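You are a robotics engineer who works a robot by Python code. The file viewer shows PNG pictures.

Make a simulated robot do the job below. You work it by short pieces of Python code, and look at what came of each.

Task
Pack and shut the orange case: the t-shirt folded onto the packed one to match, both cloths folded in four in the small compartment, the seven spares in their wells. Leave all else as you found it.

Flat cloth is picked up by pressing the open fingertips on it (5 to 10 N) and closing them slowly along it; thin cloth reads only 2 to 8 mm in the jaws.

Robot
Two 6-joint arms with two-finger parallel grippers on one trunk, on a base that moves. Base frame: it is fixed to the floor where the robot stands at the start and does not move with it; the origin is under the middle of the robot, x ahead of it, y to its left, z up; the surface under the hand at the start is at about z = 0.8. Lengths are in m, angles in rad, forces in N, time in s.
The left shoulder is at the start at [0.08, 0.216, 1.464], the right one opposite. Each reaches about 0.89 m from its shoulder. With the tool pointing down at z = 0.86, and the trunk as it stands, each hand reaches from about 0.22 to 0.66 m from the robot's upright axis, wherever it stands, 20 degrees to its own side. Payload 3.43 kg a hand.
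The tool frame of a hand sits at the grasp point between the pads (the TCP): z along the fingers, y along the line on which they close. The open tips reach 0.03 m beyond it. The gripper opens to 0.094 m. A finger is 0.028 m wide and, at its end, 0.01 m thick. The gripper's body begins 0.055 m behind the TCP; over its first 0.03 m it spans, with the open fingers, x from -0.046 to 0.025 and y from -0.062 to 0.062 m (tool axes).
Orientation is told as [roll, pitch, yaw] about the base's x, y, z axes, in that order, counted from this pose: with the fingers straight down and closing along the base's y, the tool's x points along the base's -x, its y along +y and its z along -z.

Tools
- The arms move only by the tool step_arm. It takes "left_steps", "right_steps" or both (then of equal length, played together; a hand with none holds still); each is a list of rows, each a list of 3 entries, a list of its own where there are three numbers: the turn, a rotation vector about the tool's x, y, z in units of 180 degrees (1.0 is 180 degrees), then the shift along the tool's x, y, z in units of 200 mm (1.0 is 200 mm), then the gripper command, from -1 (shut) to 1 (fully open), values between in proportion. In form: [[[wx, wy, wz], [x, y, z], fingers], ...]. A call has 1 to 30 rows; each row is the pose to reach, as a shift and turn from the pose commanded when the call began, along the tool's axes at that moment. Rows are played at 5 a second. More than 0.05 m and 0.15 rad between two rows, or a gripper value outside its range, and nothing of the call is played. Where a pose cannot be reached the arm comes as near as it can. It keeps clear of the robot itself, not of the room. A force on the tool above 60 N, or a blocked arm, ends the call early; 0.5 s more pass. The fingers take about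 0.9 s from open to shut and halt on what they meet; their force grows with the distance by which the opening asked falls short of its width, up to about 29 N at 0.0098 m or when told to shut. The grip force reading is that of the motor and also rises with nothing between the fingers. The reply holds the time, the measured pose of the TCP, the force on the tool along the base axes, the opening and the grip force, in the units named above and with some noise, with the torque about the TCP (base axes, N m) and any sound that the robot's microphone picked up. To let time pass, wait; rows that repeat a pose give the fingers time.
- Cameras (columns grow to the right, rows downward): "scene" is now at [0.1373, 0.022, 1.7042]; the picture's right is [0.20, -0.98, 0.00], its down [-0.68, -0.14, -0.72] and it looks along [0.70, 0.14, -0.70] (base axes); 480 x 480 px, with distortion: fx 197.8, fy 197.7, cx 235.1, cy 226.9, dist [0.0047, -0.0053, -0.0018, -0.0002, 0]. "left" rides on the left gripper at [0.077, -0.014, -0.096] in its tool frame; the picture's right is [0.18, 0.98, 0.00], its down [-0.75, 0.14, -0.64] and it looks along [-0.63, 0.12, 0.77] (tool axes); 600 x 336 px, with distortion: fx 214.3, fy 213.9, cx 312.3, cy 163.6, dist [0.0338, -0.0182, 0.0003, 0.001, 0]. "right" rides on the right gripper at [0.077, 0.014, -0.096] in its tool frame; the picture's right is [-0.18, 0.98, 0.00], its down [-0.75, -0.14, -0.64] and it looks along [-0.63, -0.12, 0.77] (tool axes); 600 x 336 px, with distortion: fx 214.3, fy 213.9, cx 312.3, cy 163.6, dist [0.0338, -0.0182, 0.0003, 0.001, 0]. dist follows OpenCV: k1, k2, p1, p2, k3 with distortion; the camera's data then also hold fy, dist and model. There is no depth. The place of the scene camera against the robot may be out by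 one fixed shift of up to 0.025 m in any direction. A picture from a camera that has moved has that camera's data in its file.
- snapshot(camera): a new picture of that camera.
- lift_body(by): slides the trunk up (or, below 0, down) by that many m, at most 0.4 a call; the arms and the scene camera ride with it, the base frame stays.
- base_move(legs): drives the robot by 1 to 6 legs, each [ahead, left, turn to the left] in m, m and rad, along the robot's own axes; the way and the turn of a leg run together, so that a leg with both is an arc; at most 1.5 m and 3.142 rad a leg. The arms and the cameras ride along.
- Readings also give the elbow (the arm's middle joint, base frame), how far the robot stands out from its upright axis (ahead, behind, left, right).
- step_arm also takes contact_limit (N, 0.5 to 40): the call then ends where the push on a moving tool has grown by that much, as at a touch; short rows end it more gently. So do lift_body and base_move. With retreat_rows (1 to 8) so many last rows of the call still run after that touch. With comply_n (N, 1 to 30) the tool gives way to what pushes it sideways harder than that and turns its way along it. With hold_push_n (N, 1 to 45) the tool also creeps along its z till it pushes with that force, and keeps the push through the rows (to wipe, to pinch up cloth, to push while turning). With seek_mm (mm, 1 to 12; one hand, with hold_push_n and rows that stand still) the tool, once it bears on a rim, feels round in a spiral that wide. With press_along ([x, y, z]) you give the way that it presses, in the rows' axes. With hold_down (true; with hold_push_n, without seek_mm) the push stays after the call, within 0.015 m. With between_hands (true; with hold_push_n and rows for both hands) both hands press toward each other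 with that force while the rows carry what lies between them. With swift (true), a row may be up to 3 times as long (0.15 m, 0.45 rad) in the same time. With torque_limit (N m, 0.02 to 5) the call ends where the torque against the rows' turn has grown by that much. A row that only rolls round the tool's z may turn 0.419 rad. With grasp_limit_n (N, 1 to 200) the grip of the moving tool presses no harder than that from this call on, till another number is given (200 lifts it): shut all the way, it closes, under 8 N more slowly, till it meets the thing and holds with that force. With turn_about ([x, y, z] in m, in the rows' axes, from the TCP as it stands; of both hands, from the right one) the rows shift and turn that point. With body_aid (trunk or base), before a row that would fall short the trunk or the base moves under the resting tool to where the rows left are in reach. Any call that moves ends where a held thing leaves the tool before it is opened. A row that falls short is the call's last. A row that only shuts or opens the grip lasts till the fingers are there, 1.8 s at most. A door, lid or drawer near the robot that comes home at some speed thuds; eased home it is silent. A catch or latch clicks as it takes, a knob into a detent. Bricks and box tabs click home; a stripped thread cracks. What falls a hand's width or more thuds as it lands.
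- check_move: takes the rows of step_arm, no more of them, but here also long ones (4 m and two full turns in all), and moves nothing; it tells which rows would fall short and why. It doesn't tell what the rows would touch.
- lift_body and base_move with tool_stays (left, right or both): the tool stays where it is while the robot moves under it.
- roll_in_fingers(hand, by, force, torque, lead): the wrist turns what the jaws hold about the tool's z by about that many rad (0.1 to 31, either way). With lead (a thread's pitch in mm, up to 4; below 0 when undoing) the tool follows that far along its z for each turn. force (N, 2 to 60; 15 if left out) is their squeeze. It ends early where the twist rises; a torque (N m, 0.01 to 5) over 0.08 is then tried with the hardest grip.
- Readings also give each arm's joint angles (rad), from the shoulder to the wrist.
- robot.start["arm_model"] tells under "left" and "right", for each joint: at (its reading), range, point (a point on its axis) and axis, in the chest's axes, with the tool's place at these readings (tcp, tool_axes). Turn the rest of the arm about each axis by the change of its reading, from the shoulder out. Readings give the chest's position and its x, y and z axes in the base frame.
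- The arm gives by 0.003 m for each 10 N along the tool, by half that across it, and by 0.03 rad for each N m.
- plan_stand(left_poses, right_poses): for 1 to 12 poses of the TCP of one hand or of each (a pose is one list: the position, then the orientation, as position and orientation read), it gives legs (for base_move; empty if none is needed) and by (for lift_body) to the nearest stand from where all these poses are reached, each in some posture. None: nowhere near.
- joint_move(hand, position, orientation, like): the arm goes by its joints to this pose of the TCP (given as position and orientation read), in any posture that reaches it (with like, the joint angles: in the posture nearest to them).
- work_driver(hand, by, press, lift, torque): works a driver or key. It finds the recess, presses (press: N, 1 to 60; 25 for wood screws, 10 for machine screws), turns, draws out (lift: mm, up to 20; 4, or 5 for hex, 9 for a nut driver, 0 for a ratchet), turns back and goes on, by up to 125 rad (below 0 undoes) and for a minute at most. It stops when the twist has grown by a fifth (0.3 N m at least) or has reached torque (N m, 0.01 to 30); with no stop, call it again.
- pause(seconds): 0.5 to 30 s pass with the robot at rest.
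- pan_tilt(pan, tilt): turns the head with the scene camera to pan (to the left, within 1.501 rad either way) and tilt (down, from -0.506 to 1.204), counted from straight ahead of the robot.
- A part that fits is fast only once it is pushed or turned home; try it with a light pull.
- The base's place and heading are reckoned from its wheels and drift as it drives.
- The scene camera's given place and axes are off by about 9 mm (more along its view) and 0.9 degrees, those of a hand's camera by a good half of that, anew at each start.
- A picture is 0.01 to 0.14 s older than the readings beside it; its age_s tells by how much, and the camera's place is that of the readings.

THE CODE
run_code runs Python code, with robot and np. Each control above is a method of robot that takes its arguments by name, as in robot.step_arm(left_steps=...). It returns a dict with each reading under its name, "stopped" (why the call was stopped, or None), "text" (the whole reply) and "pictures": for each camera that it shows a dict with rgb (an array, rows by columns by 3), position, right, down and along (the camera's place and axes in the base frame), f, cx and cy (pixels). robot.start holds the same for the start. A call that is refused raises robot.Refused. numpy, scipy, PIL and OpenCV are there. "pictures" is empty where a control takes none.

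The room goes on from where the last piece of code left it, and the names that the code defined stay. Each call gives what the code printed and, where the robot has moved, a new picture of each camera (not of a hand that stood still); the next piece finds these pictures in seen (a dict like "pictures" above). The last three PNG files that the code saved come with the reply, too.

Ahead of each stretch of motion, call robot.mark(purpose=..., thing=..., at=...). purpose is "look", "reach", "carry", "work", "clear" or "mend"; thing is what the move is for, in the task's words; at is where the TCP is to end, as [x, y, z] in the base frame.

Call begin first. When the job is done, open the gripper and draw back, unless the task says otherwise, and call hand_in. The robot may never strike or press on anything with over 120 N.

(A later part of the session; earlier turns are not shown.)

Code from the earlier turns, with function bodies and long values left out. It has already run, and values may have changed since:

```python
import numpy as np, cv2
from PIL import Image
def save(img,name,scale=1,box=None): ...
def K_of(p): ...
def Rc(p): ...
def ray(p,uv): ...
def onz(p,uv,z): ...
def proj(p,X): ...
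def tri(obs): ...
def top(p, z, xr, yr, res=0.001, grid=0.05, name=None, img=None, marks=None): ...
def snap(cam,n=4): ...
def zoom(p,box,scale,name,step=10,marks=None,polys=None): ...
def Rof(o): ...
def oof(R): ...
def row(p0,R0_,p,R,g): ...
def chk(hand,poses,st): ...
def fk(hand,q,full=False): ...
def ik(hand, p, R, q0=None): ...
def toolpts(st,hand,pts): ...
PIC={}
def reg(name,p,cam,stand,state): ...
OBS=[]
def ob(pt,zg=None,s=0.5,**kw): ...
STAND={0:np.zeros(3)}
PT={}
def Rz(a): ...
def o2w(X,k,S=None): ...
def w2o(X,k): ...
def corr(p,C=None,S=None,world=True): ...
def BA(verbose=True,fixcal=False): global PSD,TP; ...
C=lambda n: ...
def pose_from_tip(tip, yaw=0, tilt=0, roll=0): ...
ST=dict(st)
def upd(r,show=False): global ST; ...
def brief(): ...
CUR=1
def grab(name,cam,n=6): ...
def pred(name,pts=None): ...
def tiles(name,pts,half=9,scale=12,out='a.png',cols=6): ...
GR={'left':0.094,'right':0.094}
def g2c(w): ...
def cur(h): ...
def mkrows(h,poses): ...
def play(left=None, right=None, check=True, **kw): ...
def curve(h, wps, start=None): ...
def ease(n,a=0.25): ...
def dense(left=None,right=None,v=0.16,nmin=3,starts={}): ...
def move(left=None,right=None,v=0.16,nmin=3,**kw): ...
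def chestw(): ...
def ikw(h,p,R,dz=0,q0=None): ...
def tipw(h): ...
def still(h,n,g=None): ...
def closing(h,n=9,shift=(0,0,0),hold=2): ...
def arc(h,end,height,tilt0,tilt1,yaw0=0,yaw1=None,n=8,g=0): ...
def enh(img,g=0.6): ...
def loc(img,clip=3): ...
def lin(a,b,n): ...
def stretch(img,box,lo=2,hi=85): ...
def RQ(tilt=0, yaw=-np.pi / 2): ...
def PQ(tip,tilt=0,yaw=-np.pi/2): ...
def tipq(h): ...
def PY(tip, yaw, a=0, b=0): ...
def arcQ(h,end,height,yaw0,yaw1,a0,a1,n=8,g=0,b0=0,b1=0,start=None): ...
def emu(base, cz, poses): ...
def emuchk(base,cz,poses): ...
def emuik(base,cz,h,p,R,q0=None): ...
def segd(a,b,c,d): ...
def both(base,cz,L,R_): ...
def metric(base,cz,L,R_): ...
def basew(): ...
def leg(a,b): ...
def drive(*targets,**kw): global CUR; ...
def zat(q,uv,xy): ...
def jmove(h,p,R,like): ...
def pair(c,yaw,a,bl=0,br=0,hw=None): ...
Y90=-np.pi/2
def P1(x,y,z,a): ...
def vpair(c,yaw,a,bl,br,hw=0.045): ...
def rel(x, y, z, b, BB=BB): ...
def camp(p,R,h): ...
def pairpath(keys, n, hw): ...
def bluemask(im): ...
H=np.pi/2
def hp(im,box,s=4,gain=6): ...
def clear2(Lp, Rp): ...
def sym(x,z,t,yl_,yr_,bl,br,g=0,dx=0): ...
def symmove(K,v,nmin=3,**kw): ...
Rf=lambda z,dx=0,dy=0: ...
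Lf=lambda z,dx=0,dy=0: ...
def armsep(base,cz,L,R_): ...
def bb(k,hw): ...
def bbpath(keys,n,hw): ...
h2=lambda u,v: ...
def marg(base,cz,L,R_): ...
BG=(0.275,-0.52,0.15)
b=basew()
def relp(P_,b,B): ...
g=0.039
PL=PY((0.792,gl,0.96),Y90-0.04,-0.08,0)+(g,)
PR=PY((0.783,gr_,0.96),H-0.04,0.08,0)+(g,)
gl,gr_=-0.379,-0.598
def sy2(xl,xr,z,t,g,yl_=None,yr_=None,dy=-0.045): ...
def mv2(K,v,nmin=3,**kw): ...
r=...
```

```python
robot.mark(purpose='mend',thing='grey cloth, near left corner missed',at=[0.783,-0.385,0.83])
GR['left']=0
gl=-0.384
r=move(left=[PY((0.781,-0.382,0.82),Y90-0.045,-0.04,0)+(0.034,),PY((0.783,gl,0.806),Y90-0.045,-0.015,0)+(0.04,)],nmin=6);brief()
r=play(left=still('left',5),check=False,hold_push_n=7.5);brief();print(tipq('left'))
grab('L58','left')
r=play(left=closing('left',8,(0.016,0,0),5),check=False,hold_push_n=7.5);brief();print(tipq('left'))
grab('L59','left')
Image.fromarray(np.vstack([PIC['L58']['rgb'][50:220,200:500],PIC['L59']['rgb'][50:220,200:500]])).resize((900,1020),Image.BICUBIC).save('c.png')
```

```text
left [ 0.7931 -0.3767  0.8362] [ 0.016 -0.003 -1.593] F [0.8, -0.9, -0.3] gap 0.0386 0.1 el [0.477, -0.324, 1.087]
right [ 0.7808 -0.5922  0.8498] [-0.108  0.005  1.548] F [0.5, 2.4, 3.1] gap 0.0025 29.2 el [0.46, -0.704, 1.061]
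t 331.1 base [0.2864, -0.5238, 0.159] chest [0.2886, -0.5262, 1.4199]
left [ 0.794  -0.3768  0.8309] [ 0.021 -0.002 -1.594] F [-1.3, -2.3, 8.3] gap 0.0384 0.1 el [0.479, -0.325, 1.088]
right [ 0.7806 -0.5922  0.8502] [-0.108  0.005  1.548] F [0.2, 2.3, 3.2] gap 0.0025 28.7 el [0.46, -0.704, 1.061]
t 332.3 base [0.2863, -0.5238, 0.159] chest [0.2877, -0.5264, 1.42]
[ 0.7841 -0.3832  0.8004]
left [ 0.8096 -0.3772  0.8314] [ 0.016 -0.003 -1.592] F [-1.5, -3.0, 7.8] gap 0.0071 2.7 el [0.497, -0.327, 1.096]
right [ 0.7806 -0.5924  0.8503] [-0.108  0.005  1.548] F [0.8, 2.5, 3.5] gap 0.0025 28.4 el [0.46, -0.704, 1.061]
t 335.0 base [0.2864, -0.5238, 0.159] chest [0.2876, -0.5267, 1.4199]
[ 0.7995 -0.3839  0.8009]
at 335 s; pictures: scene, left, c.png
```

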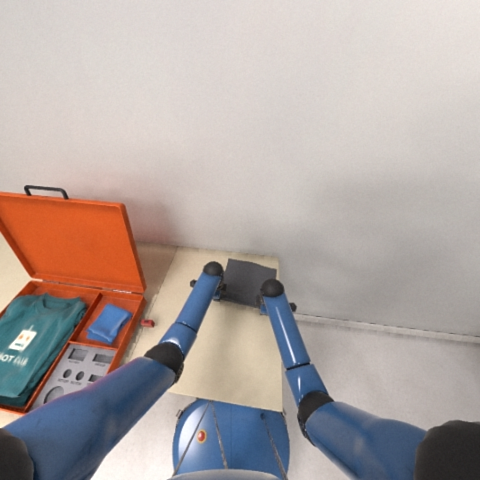

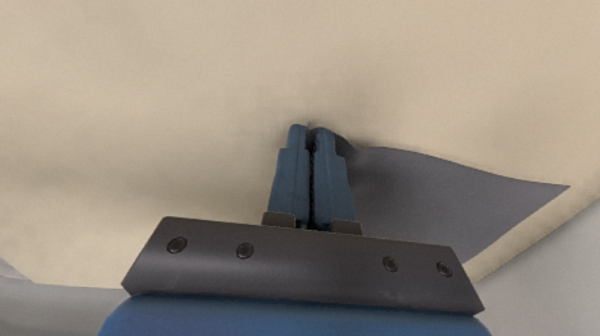

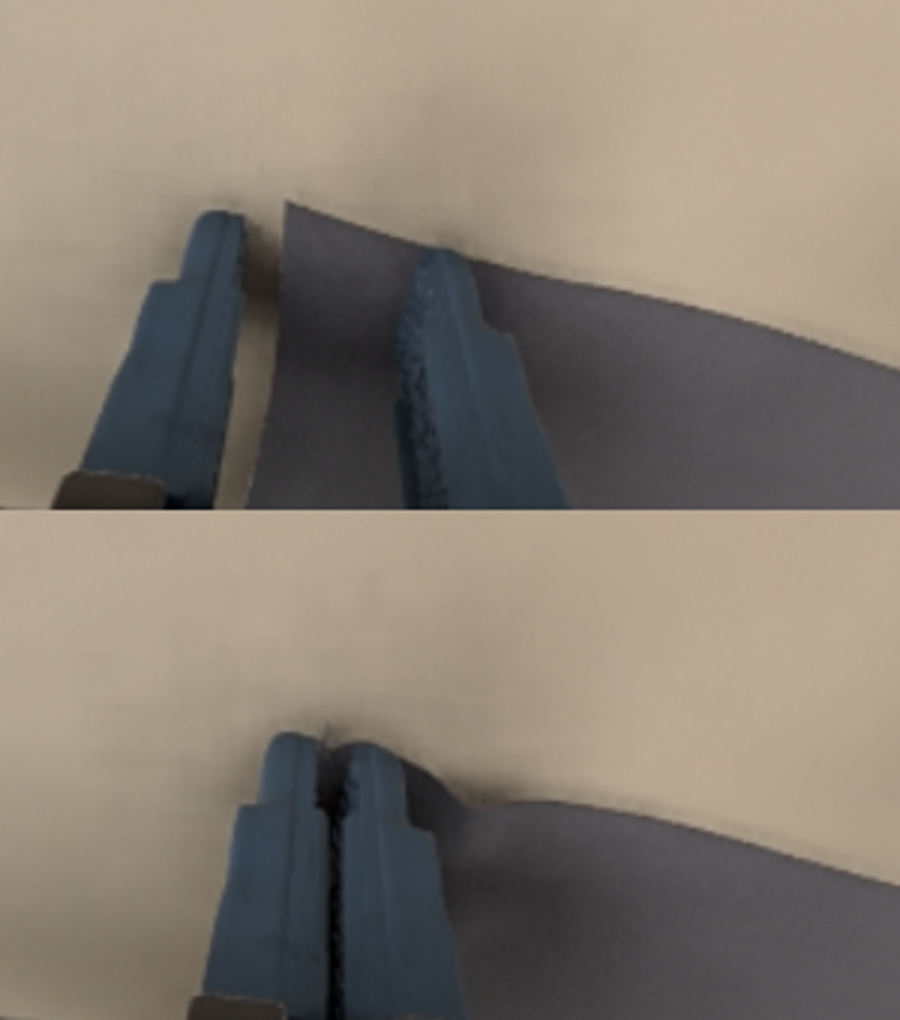

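```python
robot.mark(purpose='work',thing='grey cloth, draw it in and fold it in half',at=[0.54,-0.49,0.85])
gl=-0.38
r=mv2([(0.79,0.765,0.82,0.08,0,-0.382),(0.68,0.668,0.822,0.15,0),(0.547,0.537,0.822,0.1,0)],0.12);brief()
grab('L57','left');grab('R57','right');grab('S57','scene')
top(C('L57'),0.802,(0.48,0.82),(-0.66,-0.32),0.0004,0.02,'a.png')
top(C('R57'),0.802,(0.48,0.82),(-0.66,-0.32),0.0004,0.02,'b.png')
```

```text
left [ 0.5544 -0.3781  0.8506] [ 0.096  0.003 -1.6  ] F [0.2, -1.7, 0.9] gap 0.0027 28.3 el [0.237, -0.264, 1.07]
right [ 0.5492 -0.597   0.8516] [-0.105  0.002  1.55 ] F [1.7, 3.8, 1.9] gap 0.0025 29.0 el [0.307, -0.825, 1.083]
t 338.1 base [0.2864, -0.5238, 0.159] chest [0.2884, -0.5264, 1.4199]
at 338 s; pictures: scene, right, left, a.png, b.png
```

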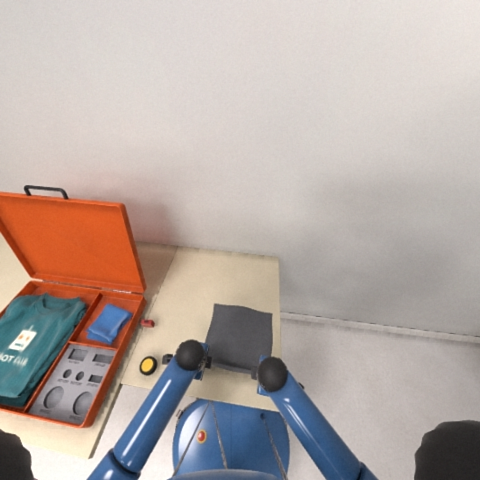

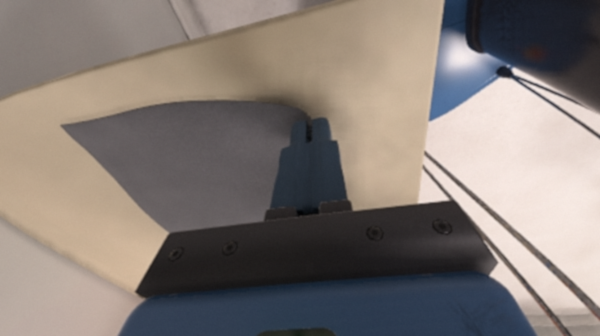

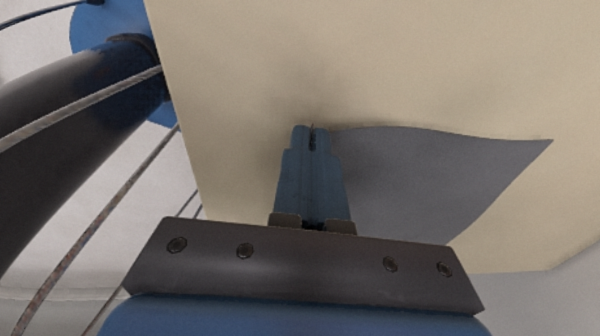

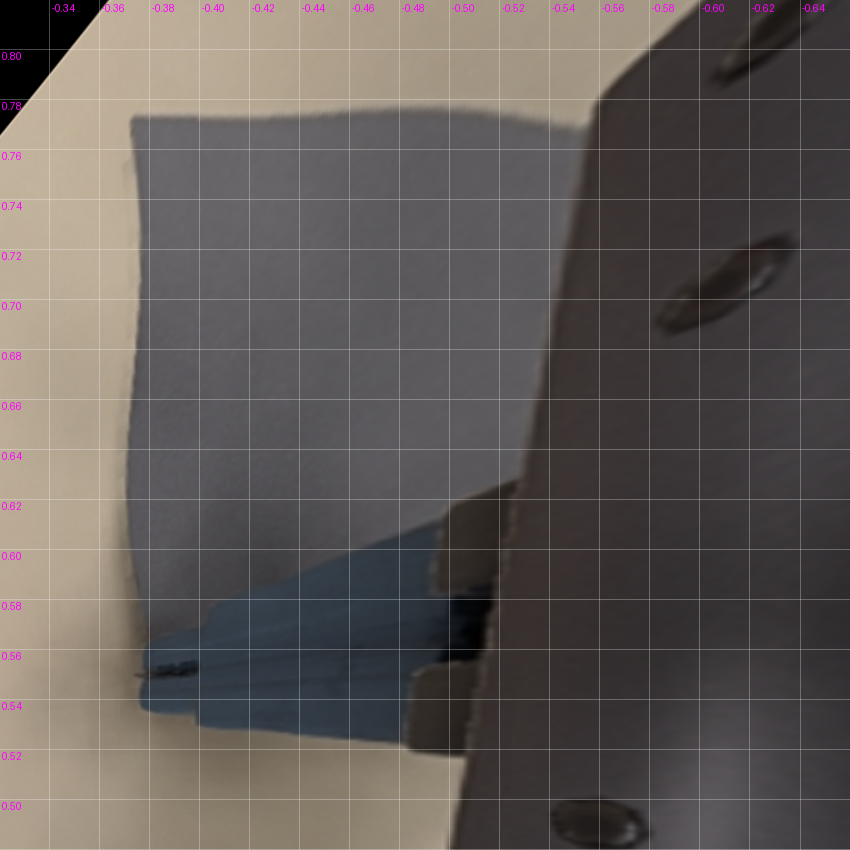

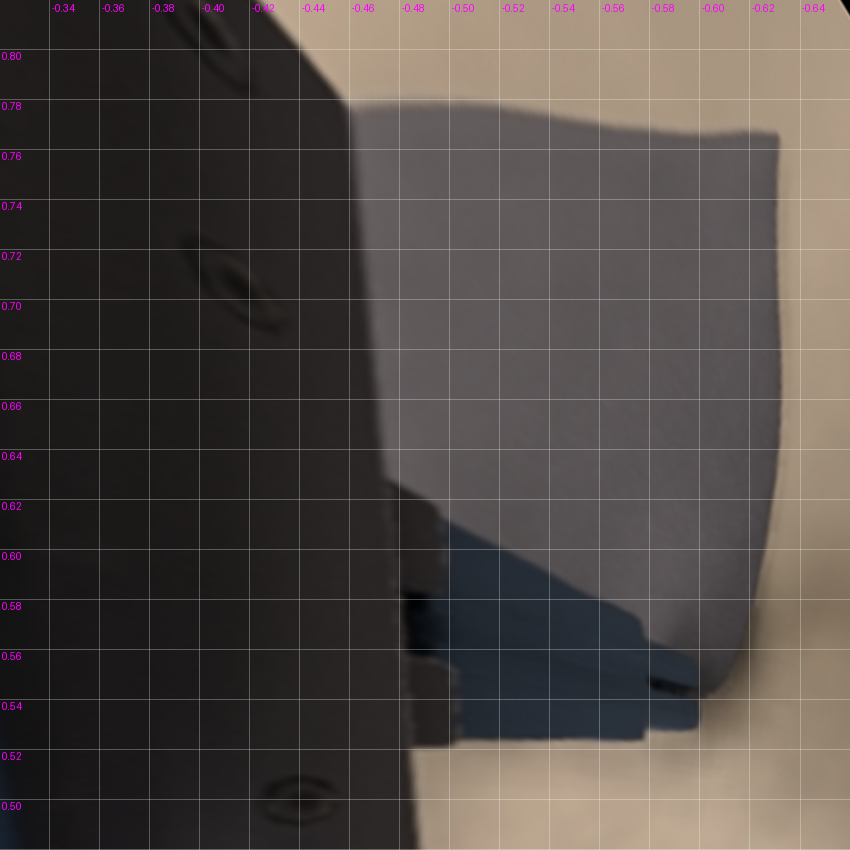

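```python
r=mv2([(0.572,0.563,0.86,0.08,0,-0.382,-0.600),(0.643,0.636,0.889,0.03,0,-0.386,-0.605),(0.704,0.698,0.858,-0.13,0,-0.39,-0.609),(0.732,0.727,0.826,-0.26,0,-0.392,-0.611)],0.12);brief();print(tipq('left'),tipq('right'))
grab('L60','left');grab('R60','right');grab('S60','scene')
save(PIC['L60']['rgb'],'b.png',4,(170,40,470,210));save(PIC['R60']['rgb'],'c.png',4,(170,40,470,210))
top(C('S60'),0.806,(0.58,0.82),(-0.68,-0.32),0.0004,0.02,'a.png')
```

```text
left [ 0.7513 -0.3862  0.8555] [-0.26   0.    -1.594] F [1.1, -1.2, 2.3] gap 0.0025 28.2 el [0.492, -0.33, 1.094]
right [ 0.7502 -0.6062  0.8554] [ 0.26  -0.002  1.548] F [0.6, 3.8, 2.6] gap 0.0024 29.5 el [0.497, -0.698, 1.069]
t 340.9 base [0.2863, -0.5238, 0.159] chest [0.2885, -0.5264, 1.4199]
[ 0.7327 -0.3913  0.826 ] [ 0.727  -0.6111  0.8259]
at 341 s; pictures: scene, right, left, b.png, c.png, a.png
```

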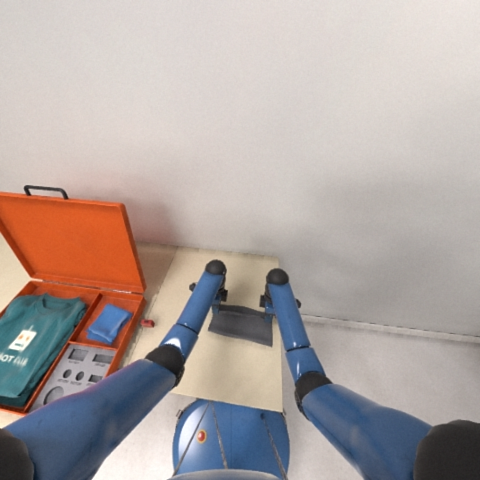

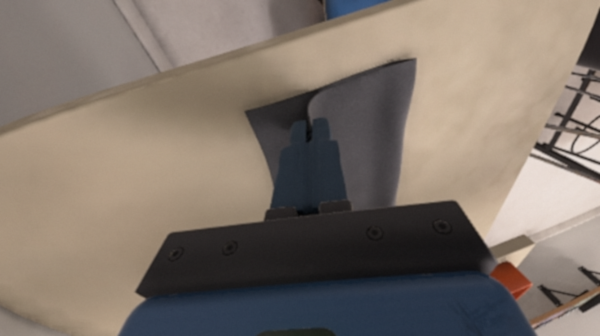

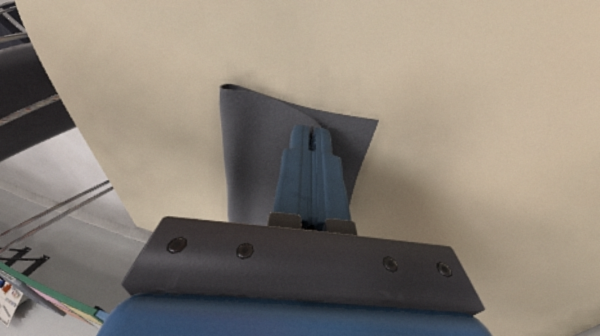

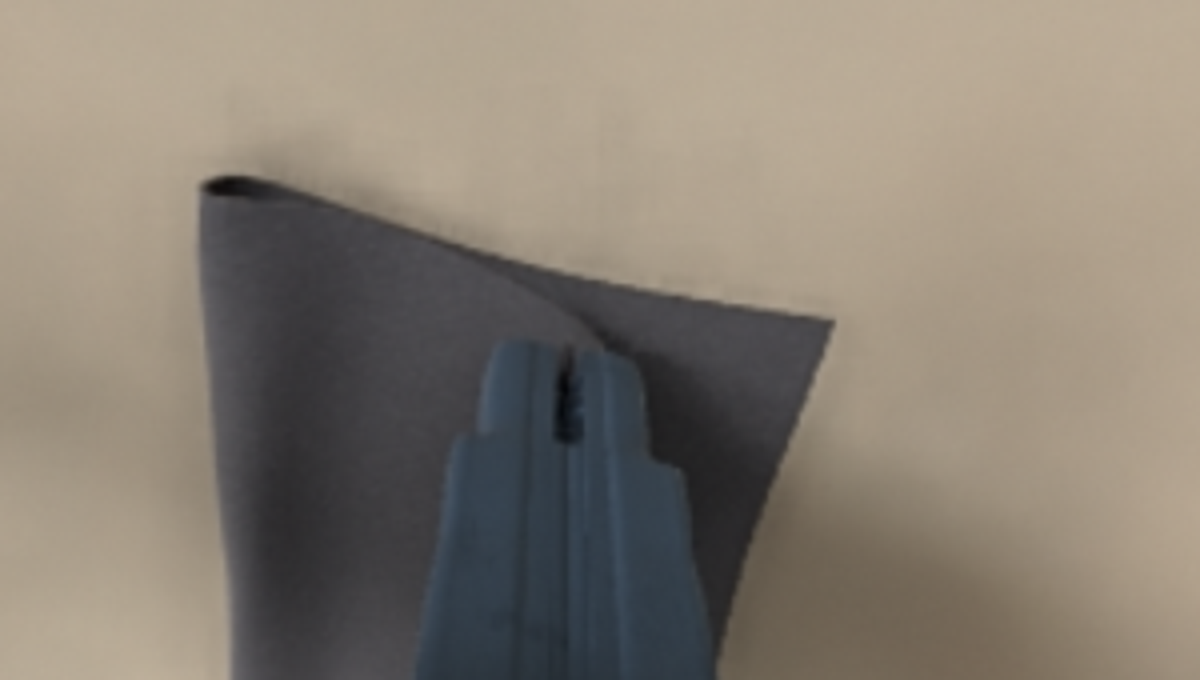

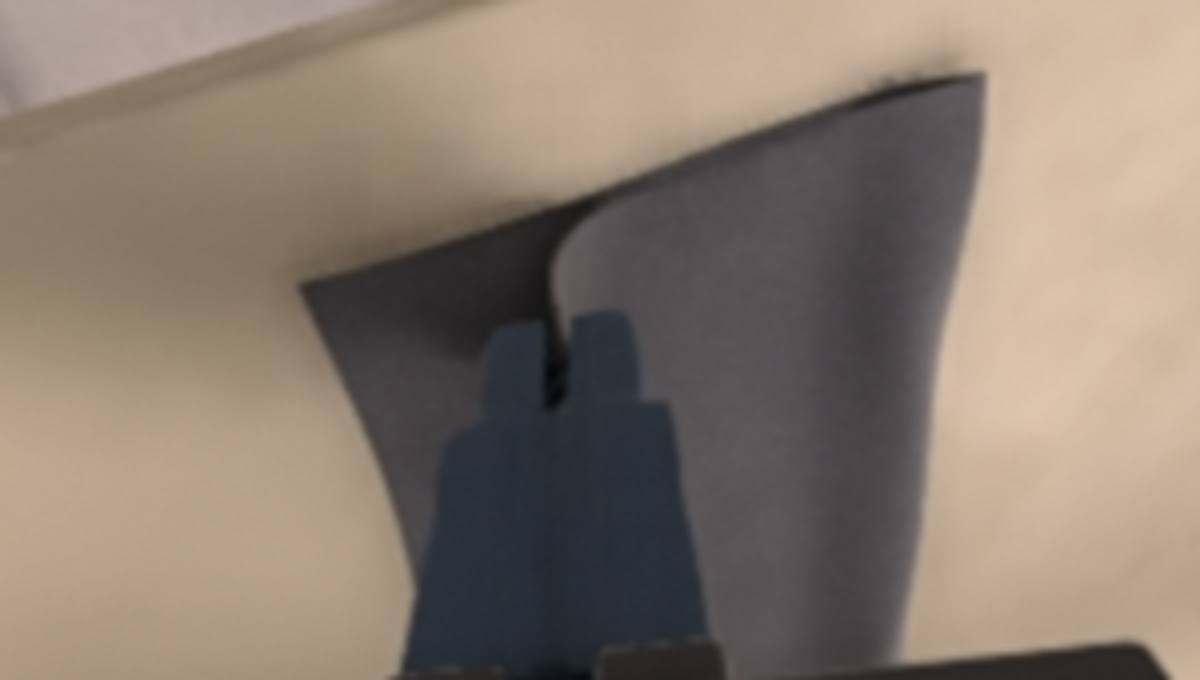

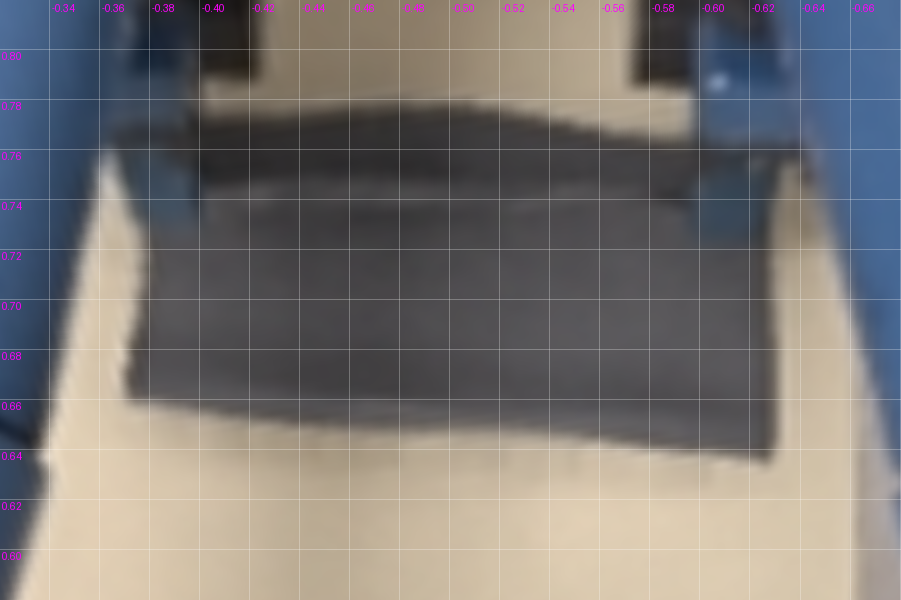

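```python
h4=lambda u,v:(170+u/4-0.375,40+v/4-0.375)
for z in(0.806,0.81):print(z,onz(C('L60'),h4(200,188),z),onz(C('R60'),h4(986,73),z))
print(onz(C('L60'),h4(836,321),0.802),onz(C('R60'),h4(300,286),0.802))
```

```text
0.806 [ 0.6531 -0.3762  0.806 ] [ 0.6367 -0.6312  0.806 ]
0.81 [ 0.6559 -0.3744  0.81  ] [ 0.6396 -0.6328  0.81  ]
[ 0.7757 -0.3728  0.802 ] [ 0.7673 -0.6321  0.802 ]
at 341 s; pictures: none, as the robot has not moved
```

```python
A_=(-0.392,-0.612)
r=mv2([(0.736,0.742,0.813,-0.28,0)+A_,(0.744,0.75,0.812,-0.26,0.016)+A_],0.03,nmin=6);brief()
W=[sy2(*k) for k in[(0.757,0.76,0.81,-0.2,0.018)+A_,(0.792,0.787,0.81,-0.15,0.018)+A_,(0.797,0.792,0.838,-0.08,0.025)+A_]]
Wl=[w[0] for w in W]+[PY((0.745,-0.375,0.882),Y90+0.35,0,-0.05)+(0.036,)]
Wr=[w[1] for w in W]+[PY((0.785,-0.565,0.882),H+0.35,0,0)+(0.036,)]
r=move(left=Wl,right=Wr,v=0.07);brief()
grab('L61','left');grab('R61','right');grab('S61','scene')
top(C('L61'),0.803,(0.61,0.81),(-0.66,-0.34),0.0003,0.01,'b.png',img=stretch(PIC['L61']['rgb'],(200,60,330,130)))
top(C('R61'),0.803,(0.61,0.81),(-0.66,-0.34),0.0003,0.01,'c.png',img=stretch(PIC['R61']['rgb'],(330,40,430,130)))
top(C('S61'),0.806,(0.58,0.82),(-0.68,-0.32),0.0004,0.02,'a.png')
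```

```text
left [ 0.7623 -0.3861  0.8412] [-0.262 -0.002 -1.594] F [2.1, -2.0, 1.2] gap 0.0164 0.0 el [0.506, -0.332, 1.102]
right [ 0.7731 -0.607   0.8407] [ 0.265 -0.002  1.543] F [0.3, 3.3, 1.0] gap 0.0164 0.0 el [0.521, -0.693, 1.077]
t 342.8 base [0.2863, -0.5238, 0.159] chest [0.2888, -0.5263, 1.4199]
left [ 0.755  -0.3682  0.9127] [ 0.    -0.044 -1.197] F [0.9, -1.8, 0.4] gap 0.0344 0.0 el [0.438, -0.315, 1.072]
right [ 0.7995 -0.558   0.9122] [-0.002  0.007  1.941] F [1.2, 3.5, 2.4] gap 0.034 0.0 el [0.507, -0.681, 1.074]
t 346.6 base [0.2864, -0.5238, 0.159] chest [0.2889, -0.5263, 1.4199]
Traceback (most recent call last):
  File "code138", line 8, in <module>
    top(C('L61'),0.803,(0.61,0.81),(-0.66,-0.34),0.0003,0.01,'b.png',img=stretch(PIC['L61']['rgb'],(200,60,330,130)))
                                                                         ~~~~~~~^^^^^^^^^^^^^^^^^^^^^^^^^^^^^^^^^^^^
  File "code30", line 5, in stretch
    l,h=np.percentile(sub[...,1][m],[0.5,99.5]);return np.clip((a-l*0.9)/(h-l*0.9)*230,0,255).astype(np.uint8)
        ~~~~~~~~~~~~~^^^^^^^^^^^^^^^^^^^^^^^^^^
IndexError: index -1 is out of bounds for axis 0 with size 0
at 347 s; pictures: scene, right, left
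```

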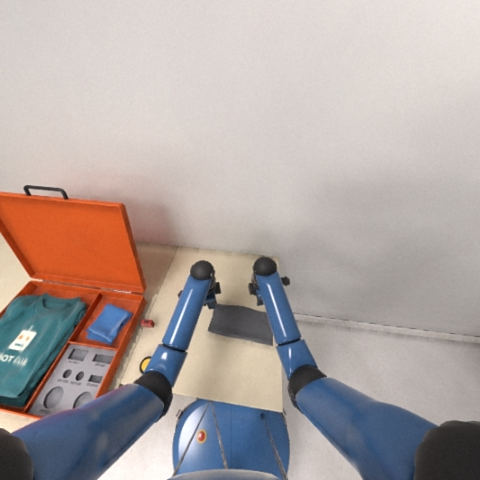

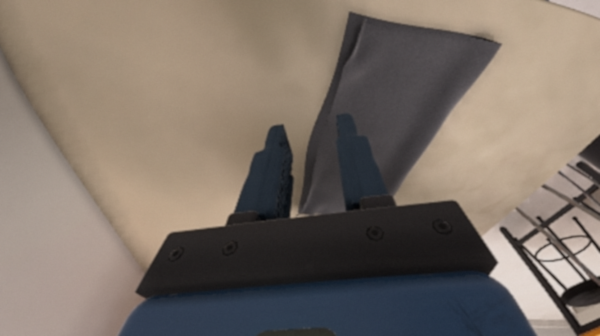

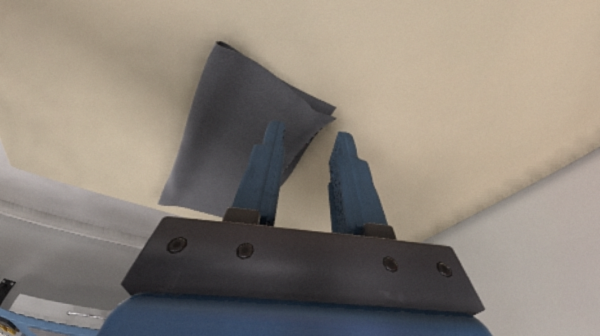

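```python
br2=lambda im:np.clip((im.astype(float)-25)*2.6,0,255).astype(np.uint8)
p=snap('left',12);q=snap('right',12)
top(C('L61'),0.803,(0.61,0.81),(-0.66,-0.34),0.0003,0.01,'b.png',img=br2(p['rgb']))
top(C('R61'),0.803,(0.61,0.81),(-0.66,-0.34),0.0003,0.01,'c.png',img=br2(q['rgb']))
zoom(br2(p['rgb']),(200,30,350,160),7,'a.png',10)
```

```text
at 347 s; pictures: b.png, c.png, a.png
```

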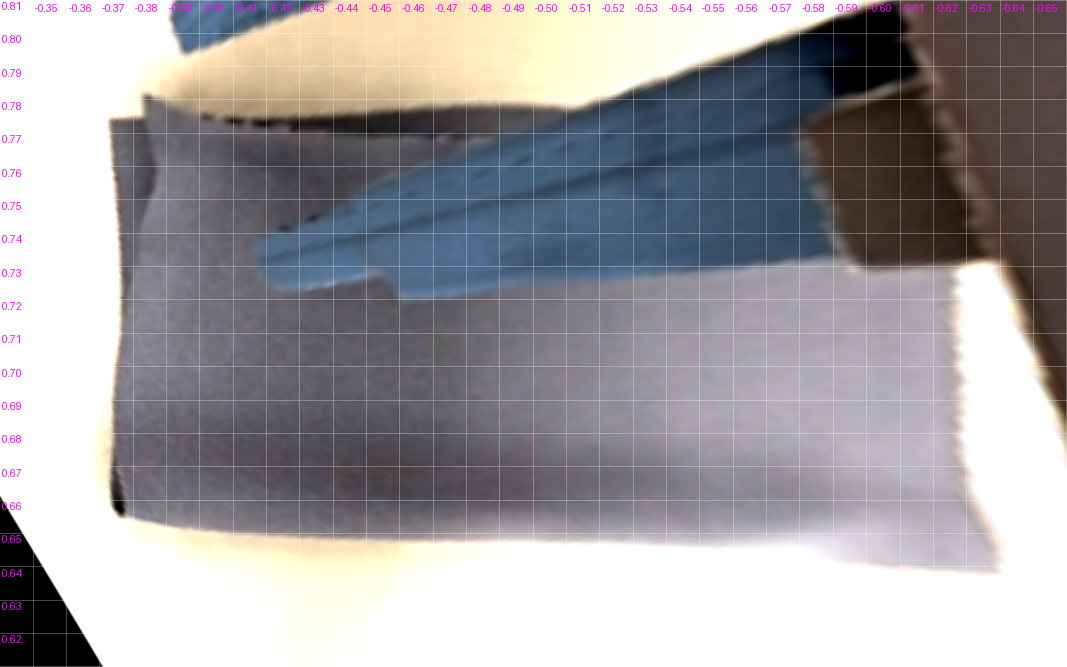

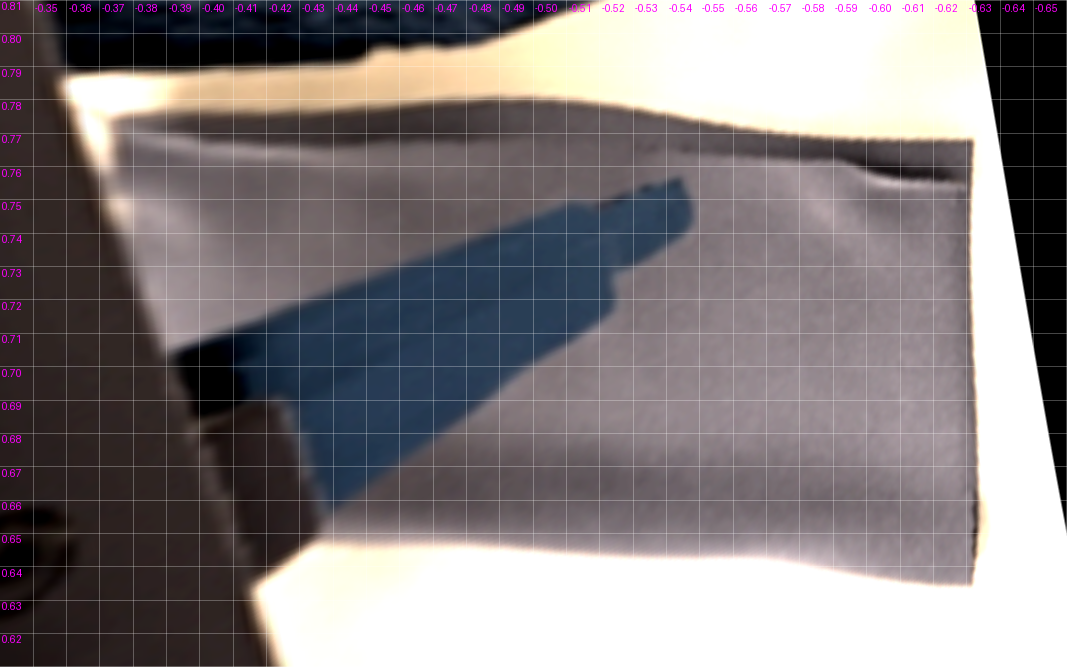

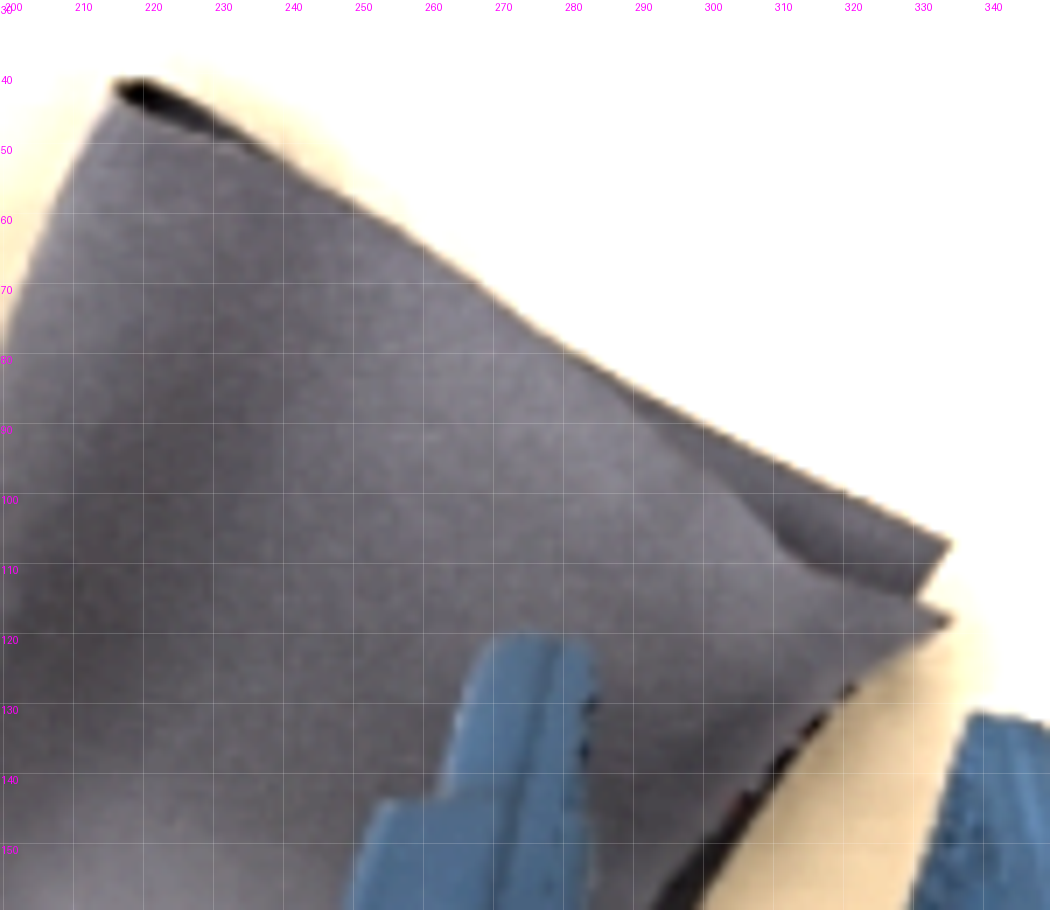

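```python
g=0.038;hw=0.041;ph0=np.pi-0.015
kf=lambda z,dy=0:(0.714,-0.385+dy,z,ph0,-0.045,-0.27,-0.13,g)
print(armsep(basew(),1.42,*bb(kf(0.805),hw)),clear2(*bb(kf(0.805),hw)))
e1=bb(kf(0.84),hw);e2=bb(kf(0.8095),hw)
Wl=[PY((0.675,-0.365,0.88),-0.55,0.02,-0.18)+(g,),PY((0.663,-0.38,0.862),-0.08,0.04,-0.26)+(g,),e1[0],e2[0]]
Wr=[PY((0.785,-0.48,0.882),2.55,0,-0.05)+(g,),PY((0.765,-0.397,0.862),3.05,-0.04,-0.12)+(g,),e1[1],(e2[1][0]-[0,0,0.002],)+e2[1][1:]]
D=dense(Wl,Wr,0.13);print(len(D['left']),min(clear2(a,c) for a,c in zip(D['left'],D['right'])),np.round(np.min([marg(basew(),1.42,a,c) for a,c in zip(D['left'],D['right'])],0),3))
robot.mark(purpose='reach',thing='grey cloth, short end of the strip',at=[0.714,-0.385,0.835])
r=play(**D);brief();print(tipq('left'),tipq('right'))
if r and not r['stopped']:
    r=play(left=still('left',6),right=still('right',6),check=False,hold_push_n=7);brief();print(tipq('left'),tipq('right'))
    sh=0.0165*np.array([0,-1,0])
    r=play(left=closing('left',8,sh,4),right=closing('right',8,sh,4),check=False,hold_push_n=7);brief();print(tipq('left'),tipq('right'))
grab('L62','left');grab('R62','right')
Image.fromarray(br2(np.vstack([PIC['L62']['rgb'][50:220,130:430],PIC['R62']['rgb'][50:220,200:500]]))).resize((900,1020),Image.BICUBIC).save('c.png')
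```

```text
e 0.000 fore 0.125 hand 0.134 q4 1.77 0.80 q6 -1.34 -1.50 q1 -0.40 -0.57 q7 0.26 -2.42 0.026239971175610017
18 0.026556363247301217 [-0.     0.12   0.815 -1.817 -0.571 -2.421]
left [ 0.676  -0.3796  0.8388] [-0.049 -0.272  0.017] F [0.4, -0.6, -0.5] gap 0.0374 0.1 el [0.311, -0.295, 1.056]
right [ 0.7696 -0.3783  0.8392] [ 0.042 -0.131 -3.138] F [-0.4, 5.3, 4.8] gap 0.037 0.0 el [0.569, -0.576, 1.133]
t 350.6 base [0.2864, -0.5238, 0.159] chest [0.2888, -0.5259, 1.4199]
[ 0.6736 -0.385   0.8095] [ 0.755  -0.3853  0.809 ]
left [ 0.6772 -0.3795  0.8336] [-0.047 -0.272  0.016] F [-0.9, 0.2, 6.3] gap 0.0374 0.1 el [0.312, -0.296, 1.056]
right [ 0.7683 -0.3789  0.8355] [ 0.042 -0.129 -3.14 ] F [0.0, 4.8, 3.8] gap 0.037 0.1 el [0.569, -0.575, 1.133]
t 351.9 base [0.2863, -0.5238, 0.159] chest [0.288, -0.5264, 1.42]
[ 0.6748 -0.3848  0.8043] [ 0.7537 -0.3859  0.8053]
left [ 0.678  -0.396   0.8341] [-0.051 -0.279  0.019] F [1.2, 1.4, 5.3] gap 0.0059 6.0 el [0.316, -0.296, 1.056]
right [ 0.7682 -0.3948  0.8341] [ 0.04  -0.127 -3.138] F [-0.4, 6.1, 7.7] gap 0.002 28.5 el [0.562, -0.588, 1.123]
t 354.6 base [0.2864, -0.5238, 0.159] chest [0.2877, -0.5261, 1.4199]
[ 0.6754 -0.4014  0.8048] [ 0.7534 -0.4017  0.8039]
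at 355 s; pictures: scene, right, left, c.png
```

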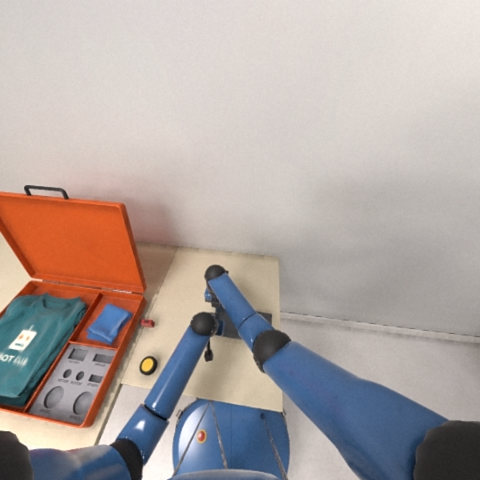

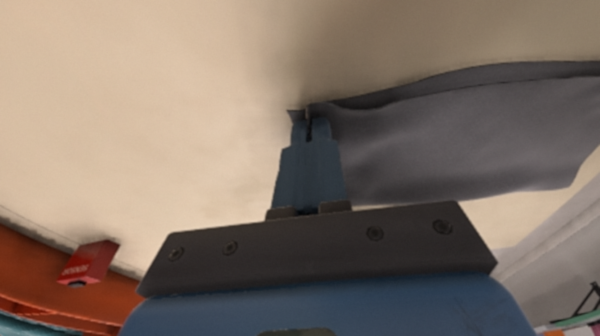

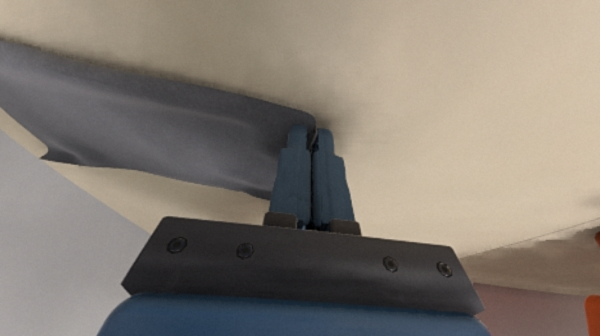

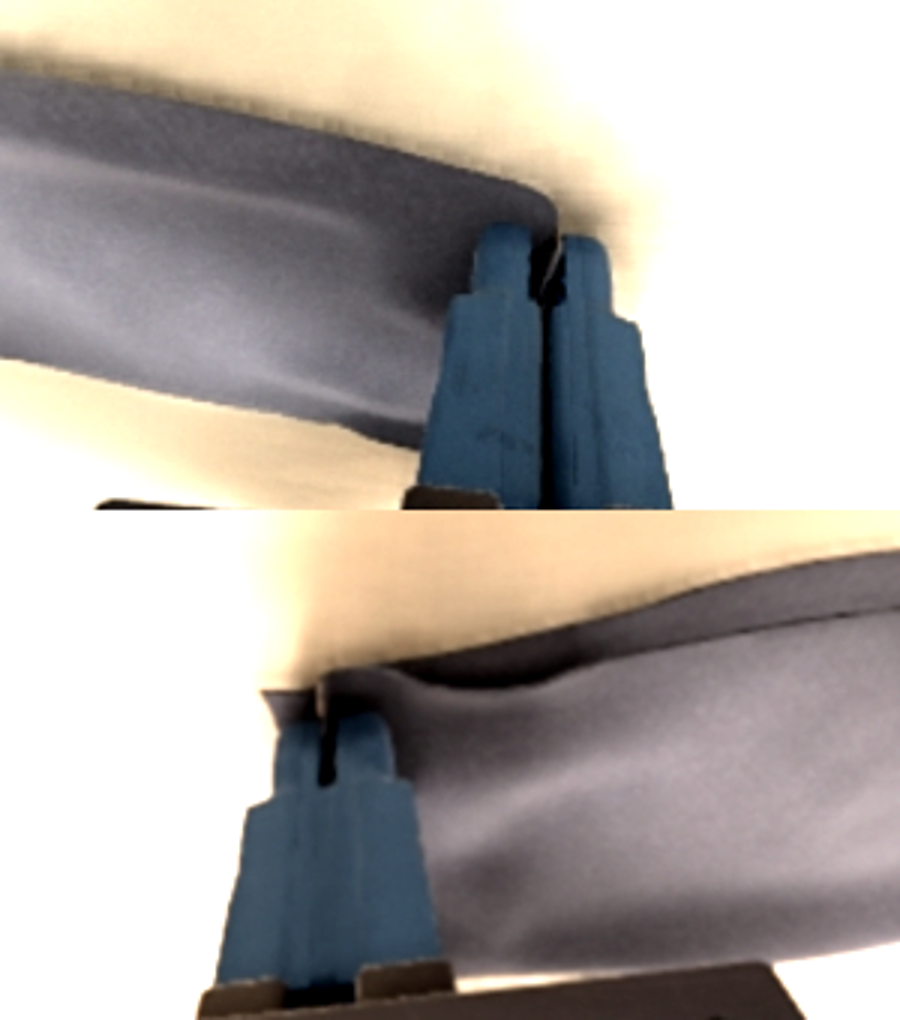

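```python
print(onz(C('R62'),(286.5,110),0.802))
robot.mark(purpose='mend',thing='grey cloth, lower layer missed by the far hand',at=[0.755,-0.392,0.835])
Rq=lambda y,z,g:PY((0.7545,y,z),ph0,-0.05,-0.13)+(g,)
r=move(right=[Rq(-0.399,0.812,0.008),Rq(-0.393,0.814,0.034),Rq(-0.392,0.8075,0.038)],nmin=8);brief();print(tipq('right'))
r=play(right=still('right',6),check=False,hold_push_n=11);brief();print(tipq('right'))
grab('R63','right')
save(br2(PIC['R63']['rgb']),'b.png',4,(200,50,500,220))
```

```text
[ 0.775  -0.3869  0.802 ]
left [ 0.6781 -0.396   0.8341] [-0.051 -0.279  0.019] F [0.8, 1.2, 5.8] gap 0.0059 5.9 el [0.316, -0.296, 1.056]
right [ 0.7692 -0.3852  0.8361] [ 0.049 -0.134 -3.14 ] F [1.4, 5.1, 5.0] gap 0.0386 0.0 el [0.568, -0.579, 1.131]
t 356.7 base [0.2864, -0.5238, 0.159] chest [0.2883, -0.5262, 1.4199]
[ 0.7544 -0.3924  0.8059]
left [ 0.6778 -0.3964  0.8341] [-0.051 -0.279  0.019] F [0.8, -0.3, 5.5] gap 0.0059 5.5 el [0.316, -0.296, 1.056]
right [ 0.7692 -0.3851  0.8333] [ 0.051 -0.133 -3.14 ] F [0.1, 4.2, 9.7] gap 0.0386 0.0 el [0.569, -0.577, 1.132]
t 358.3 base [0.2863, -0.5238, 0.159] chest [0.2875, -0.5267, 1.4199]
[ 0.7544 -0.3924  0.8031]
at 358 s; pictures: scene, right, b.png
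```

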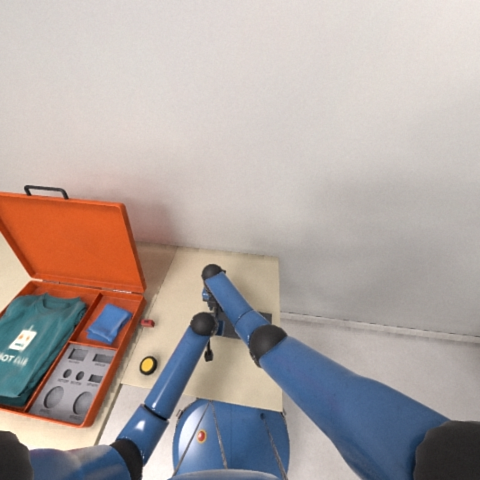

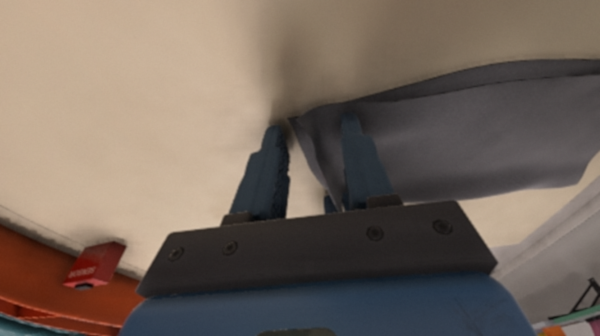

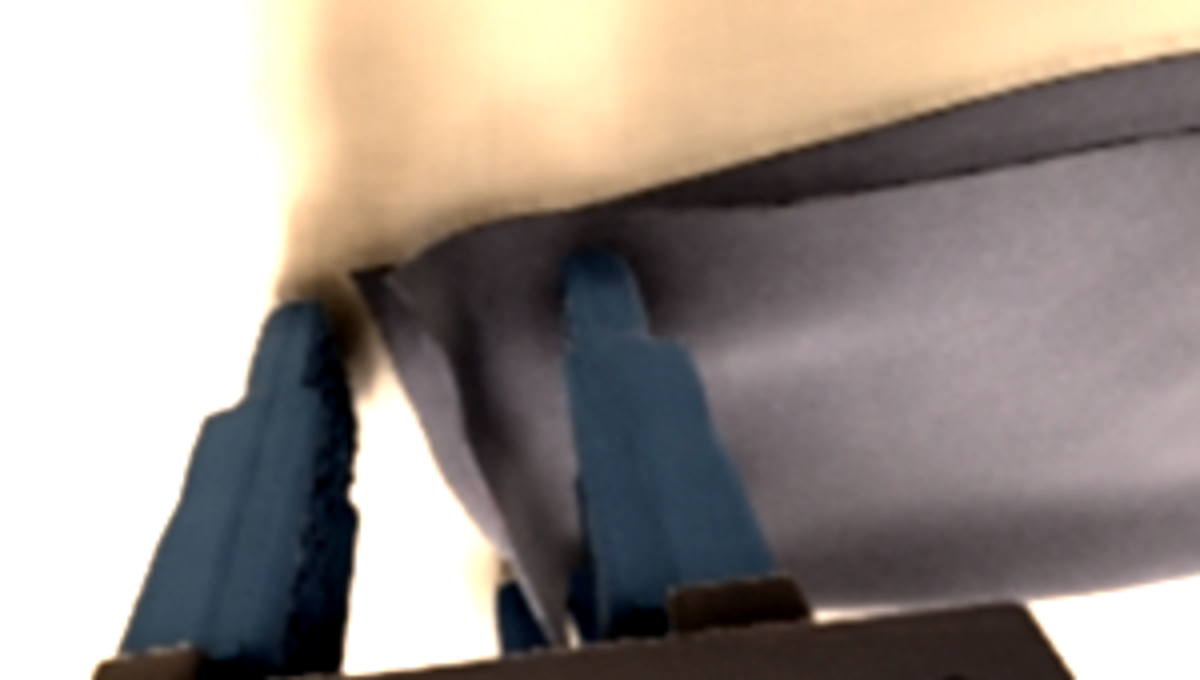

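```python
r=play(right=closing('right',8,(0,-0.0155,0),4),check=False,hold_push_n=11);brief();print(tipq('left'),tipq('right'))
grab('R64','right')
save(br2(PIC['R64']['rgb']),'b.png',4,(200,50,500,220))
```

```text
left [ 0.6778 -0.3963  0.8341] [-0.051 -0.279  0.019] F [1.0, 0.4, 5.3] gap 0.0059 5.8 el [0.316, -0.296, 1.056]
right [ 0.7698 -0.399   0.8338] [ 0.051 -0.133  3.138] F [0.8, 8.1, 10.5] gap 0.0062 6.0 el [0.564, -0.589, 1.124]
t 360.9 base [0.2864, -0.5238, 0.159] chest [0.2876, -0.5262, 1.4199]
[ 0.6752 -0.4017  0.8048] [ 0.7547 -0.4062  0.8036]
at 361 s; pictures: scene, right, b.png
```

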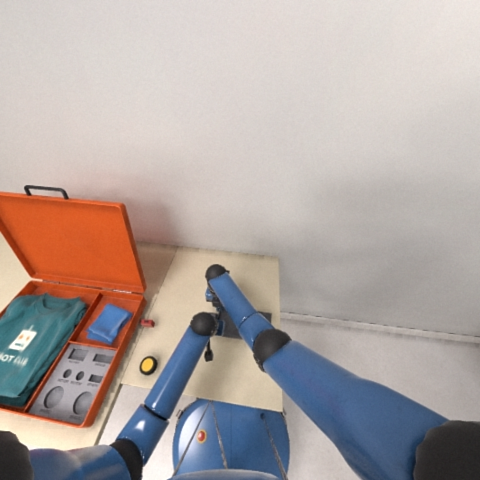

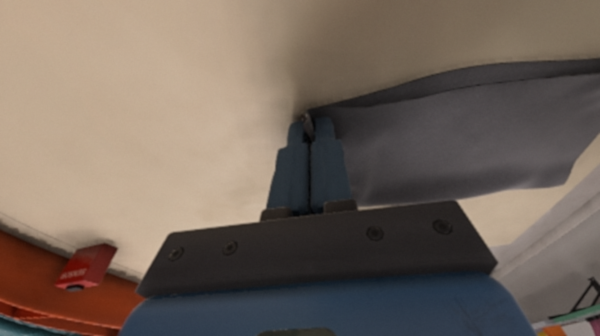

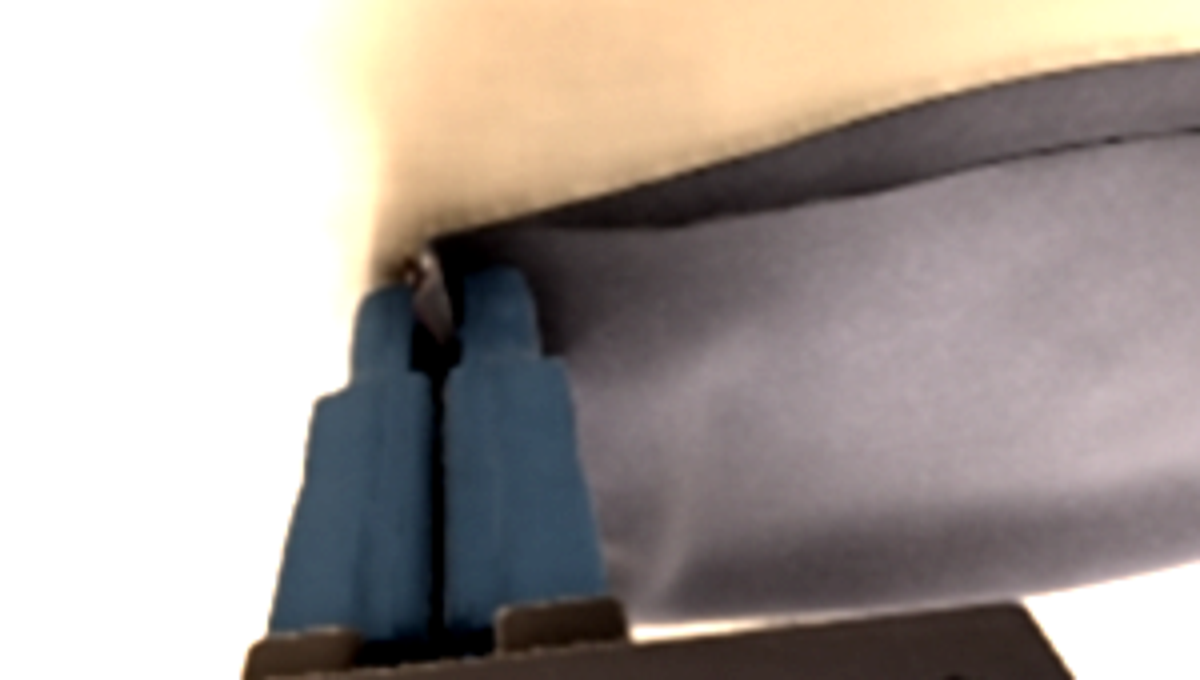

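```python
robot.mark(purpose='carry',thing='grey cloth, folded in half',at=[0.643,0.026,0.93])
hw=0.0405;ph0=np.pi-0.05
keys=[(0.715,-0.404,0.806,ph0,-0.045,-0.275,-0.13,0),(0.714,-0.41,0.835,ph0,-0.02,-0.275,-0.13,0),(0.712,-0.425,0.87,ph0-0.05,0.02,-0.275,-0.13,0)]
r=play(**bbpath(keys,7,hw));brief()
if r and not r['stopped']:
    upd(robot.lift_body(by=0.08));brief()
grab('L65','left');grab('R65','right')
Image.fromarray(br2(np.vstack([PIC['L65']['rgb'][0:200,100:450],PIC['R65']['rgb'][0:200,200:550]]))).resize((1050,1200),Image.BICUBIC).save('c.png')
```

```text
left [ 0.6757 -0.4174  0.8966] [ 0.023 -0.269 -0.086] F [0.2, -0.7, -0.1] gap 0.0032 28.5 el [0.327, -0.298, 1.056]
right [ 0.7669 -0.4262  0.8966] [-0.016 -0.131  3.072] F [1.9, 5.7, 1.5] gap 0.0031 28.4 el [0.538, -0.624, 1.097]
t 362.7 base [0.2864, -0.5238, 0.159] chest [0.2888, -0.5263, 1.4199]
left [ 0.6754 -0.417   0.9759] [ 0.023 -0.269 -0.084] F [0.6, -0.7, -1.0] gap 0.0032 28.8 el [0.326, -0.298, 1.136]
right [ 0.7676 -0.4261  0.9758] [-0.016 -0.129  3.072] F [-0.4, 4.3, 3.2] gap 0.0031 28.6 el [0.538, -0.624, 1.178]
t 364.4 base [0.2863, -0.5238, 0.159] chest [0.2887, -0.5262, 1.4998]
at 365 s; pictures: scene, right, left, c.png
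```

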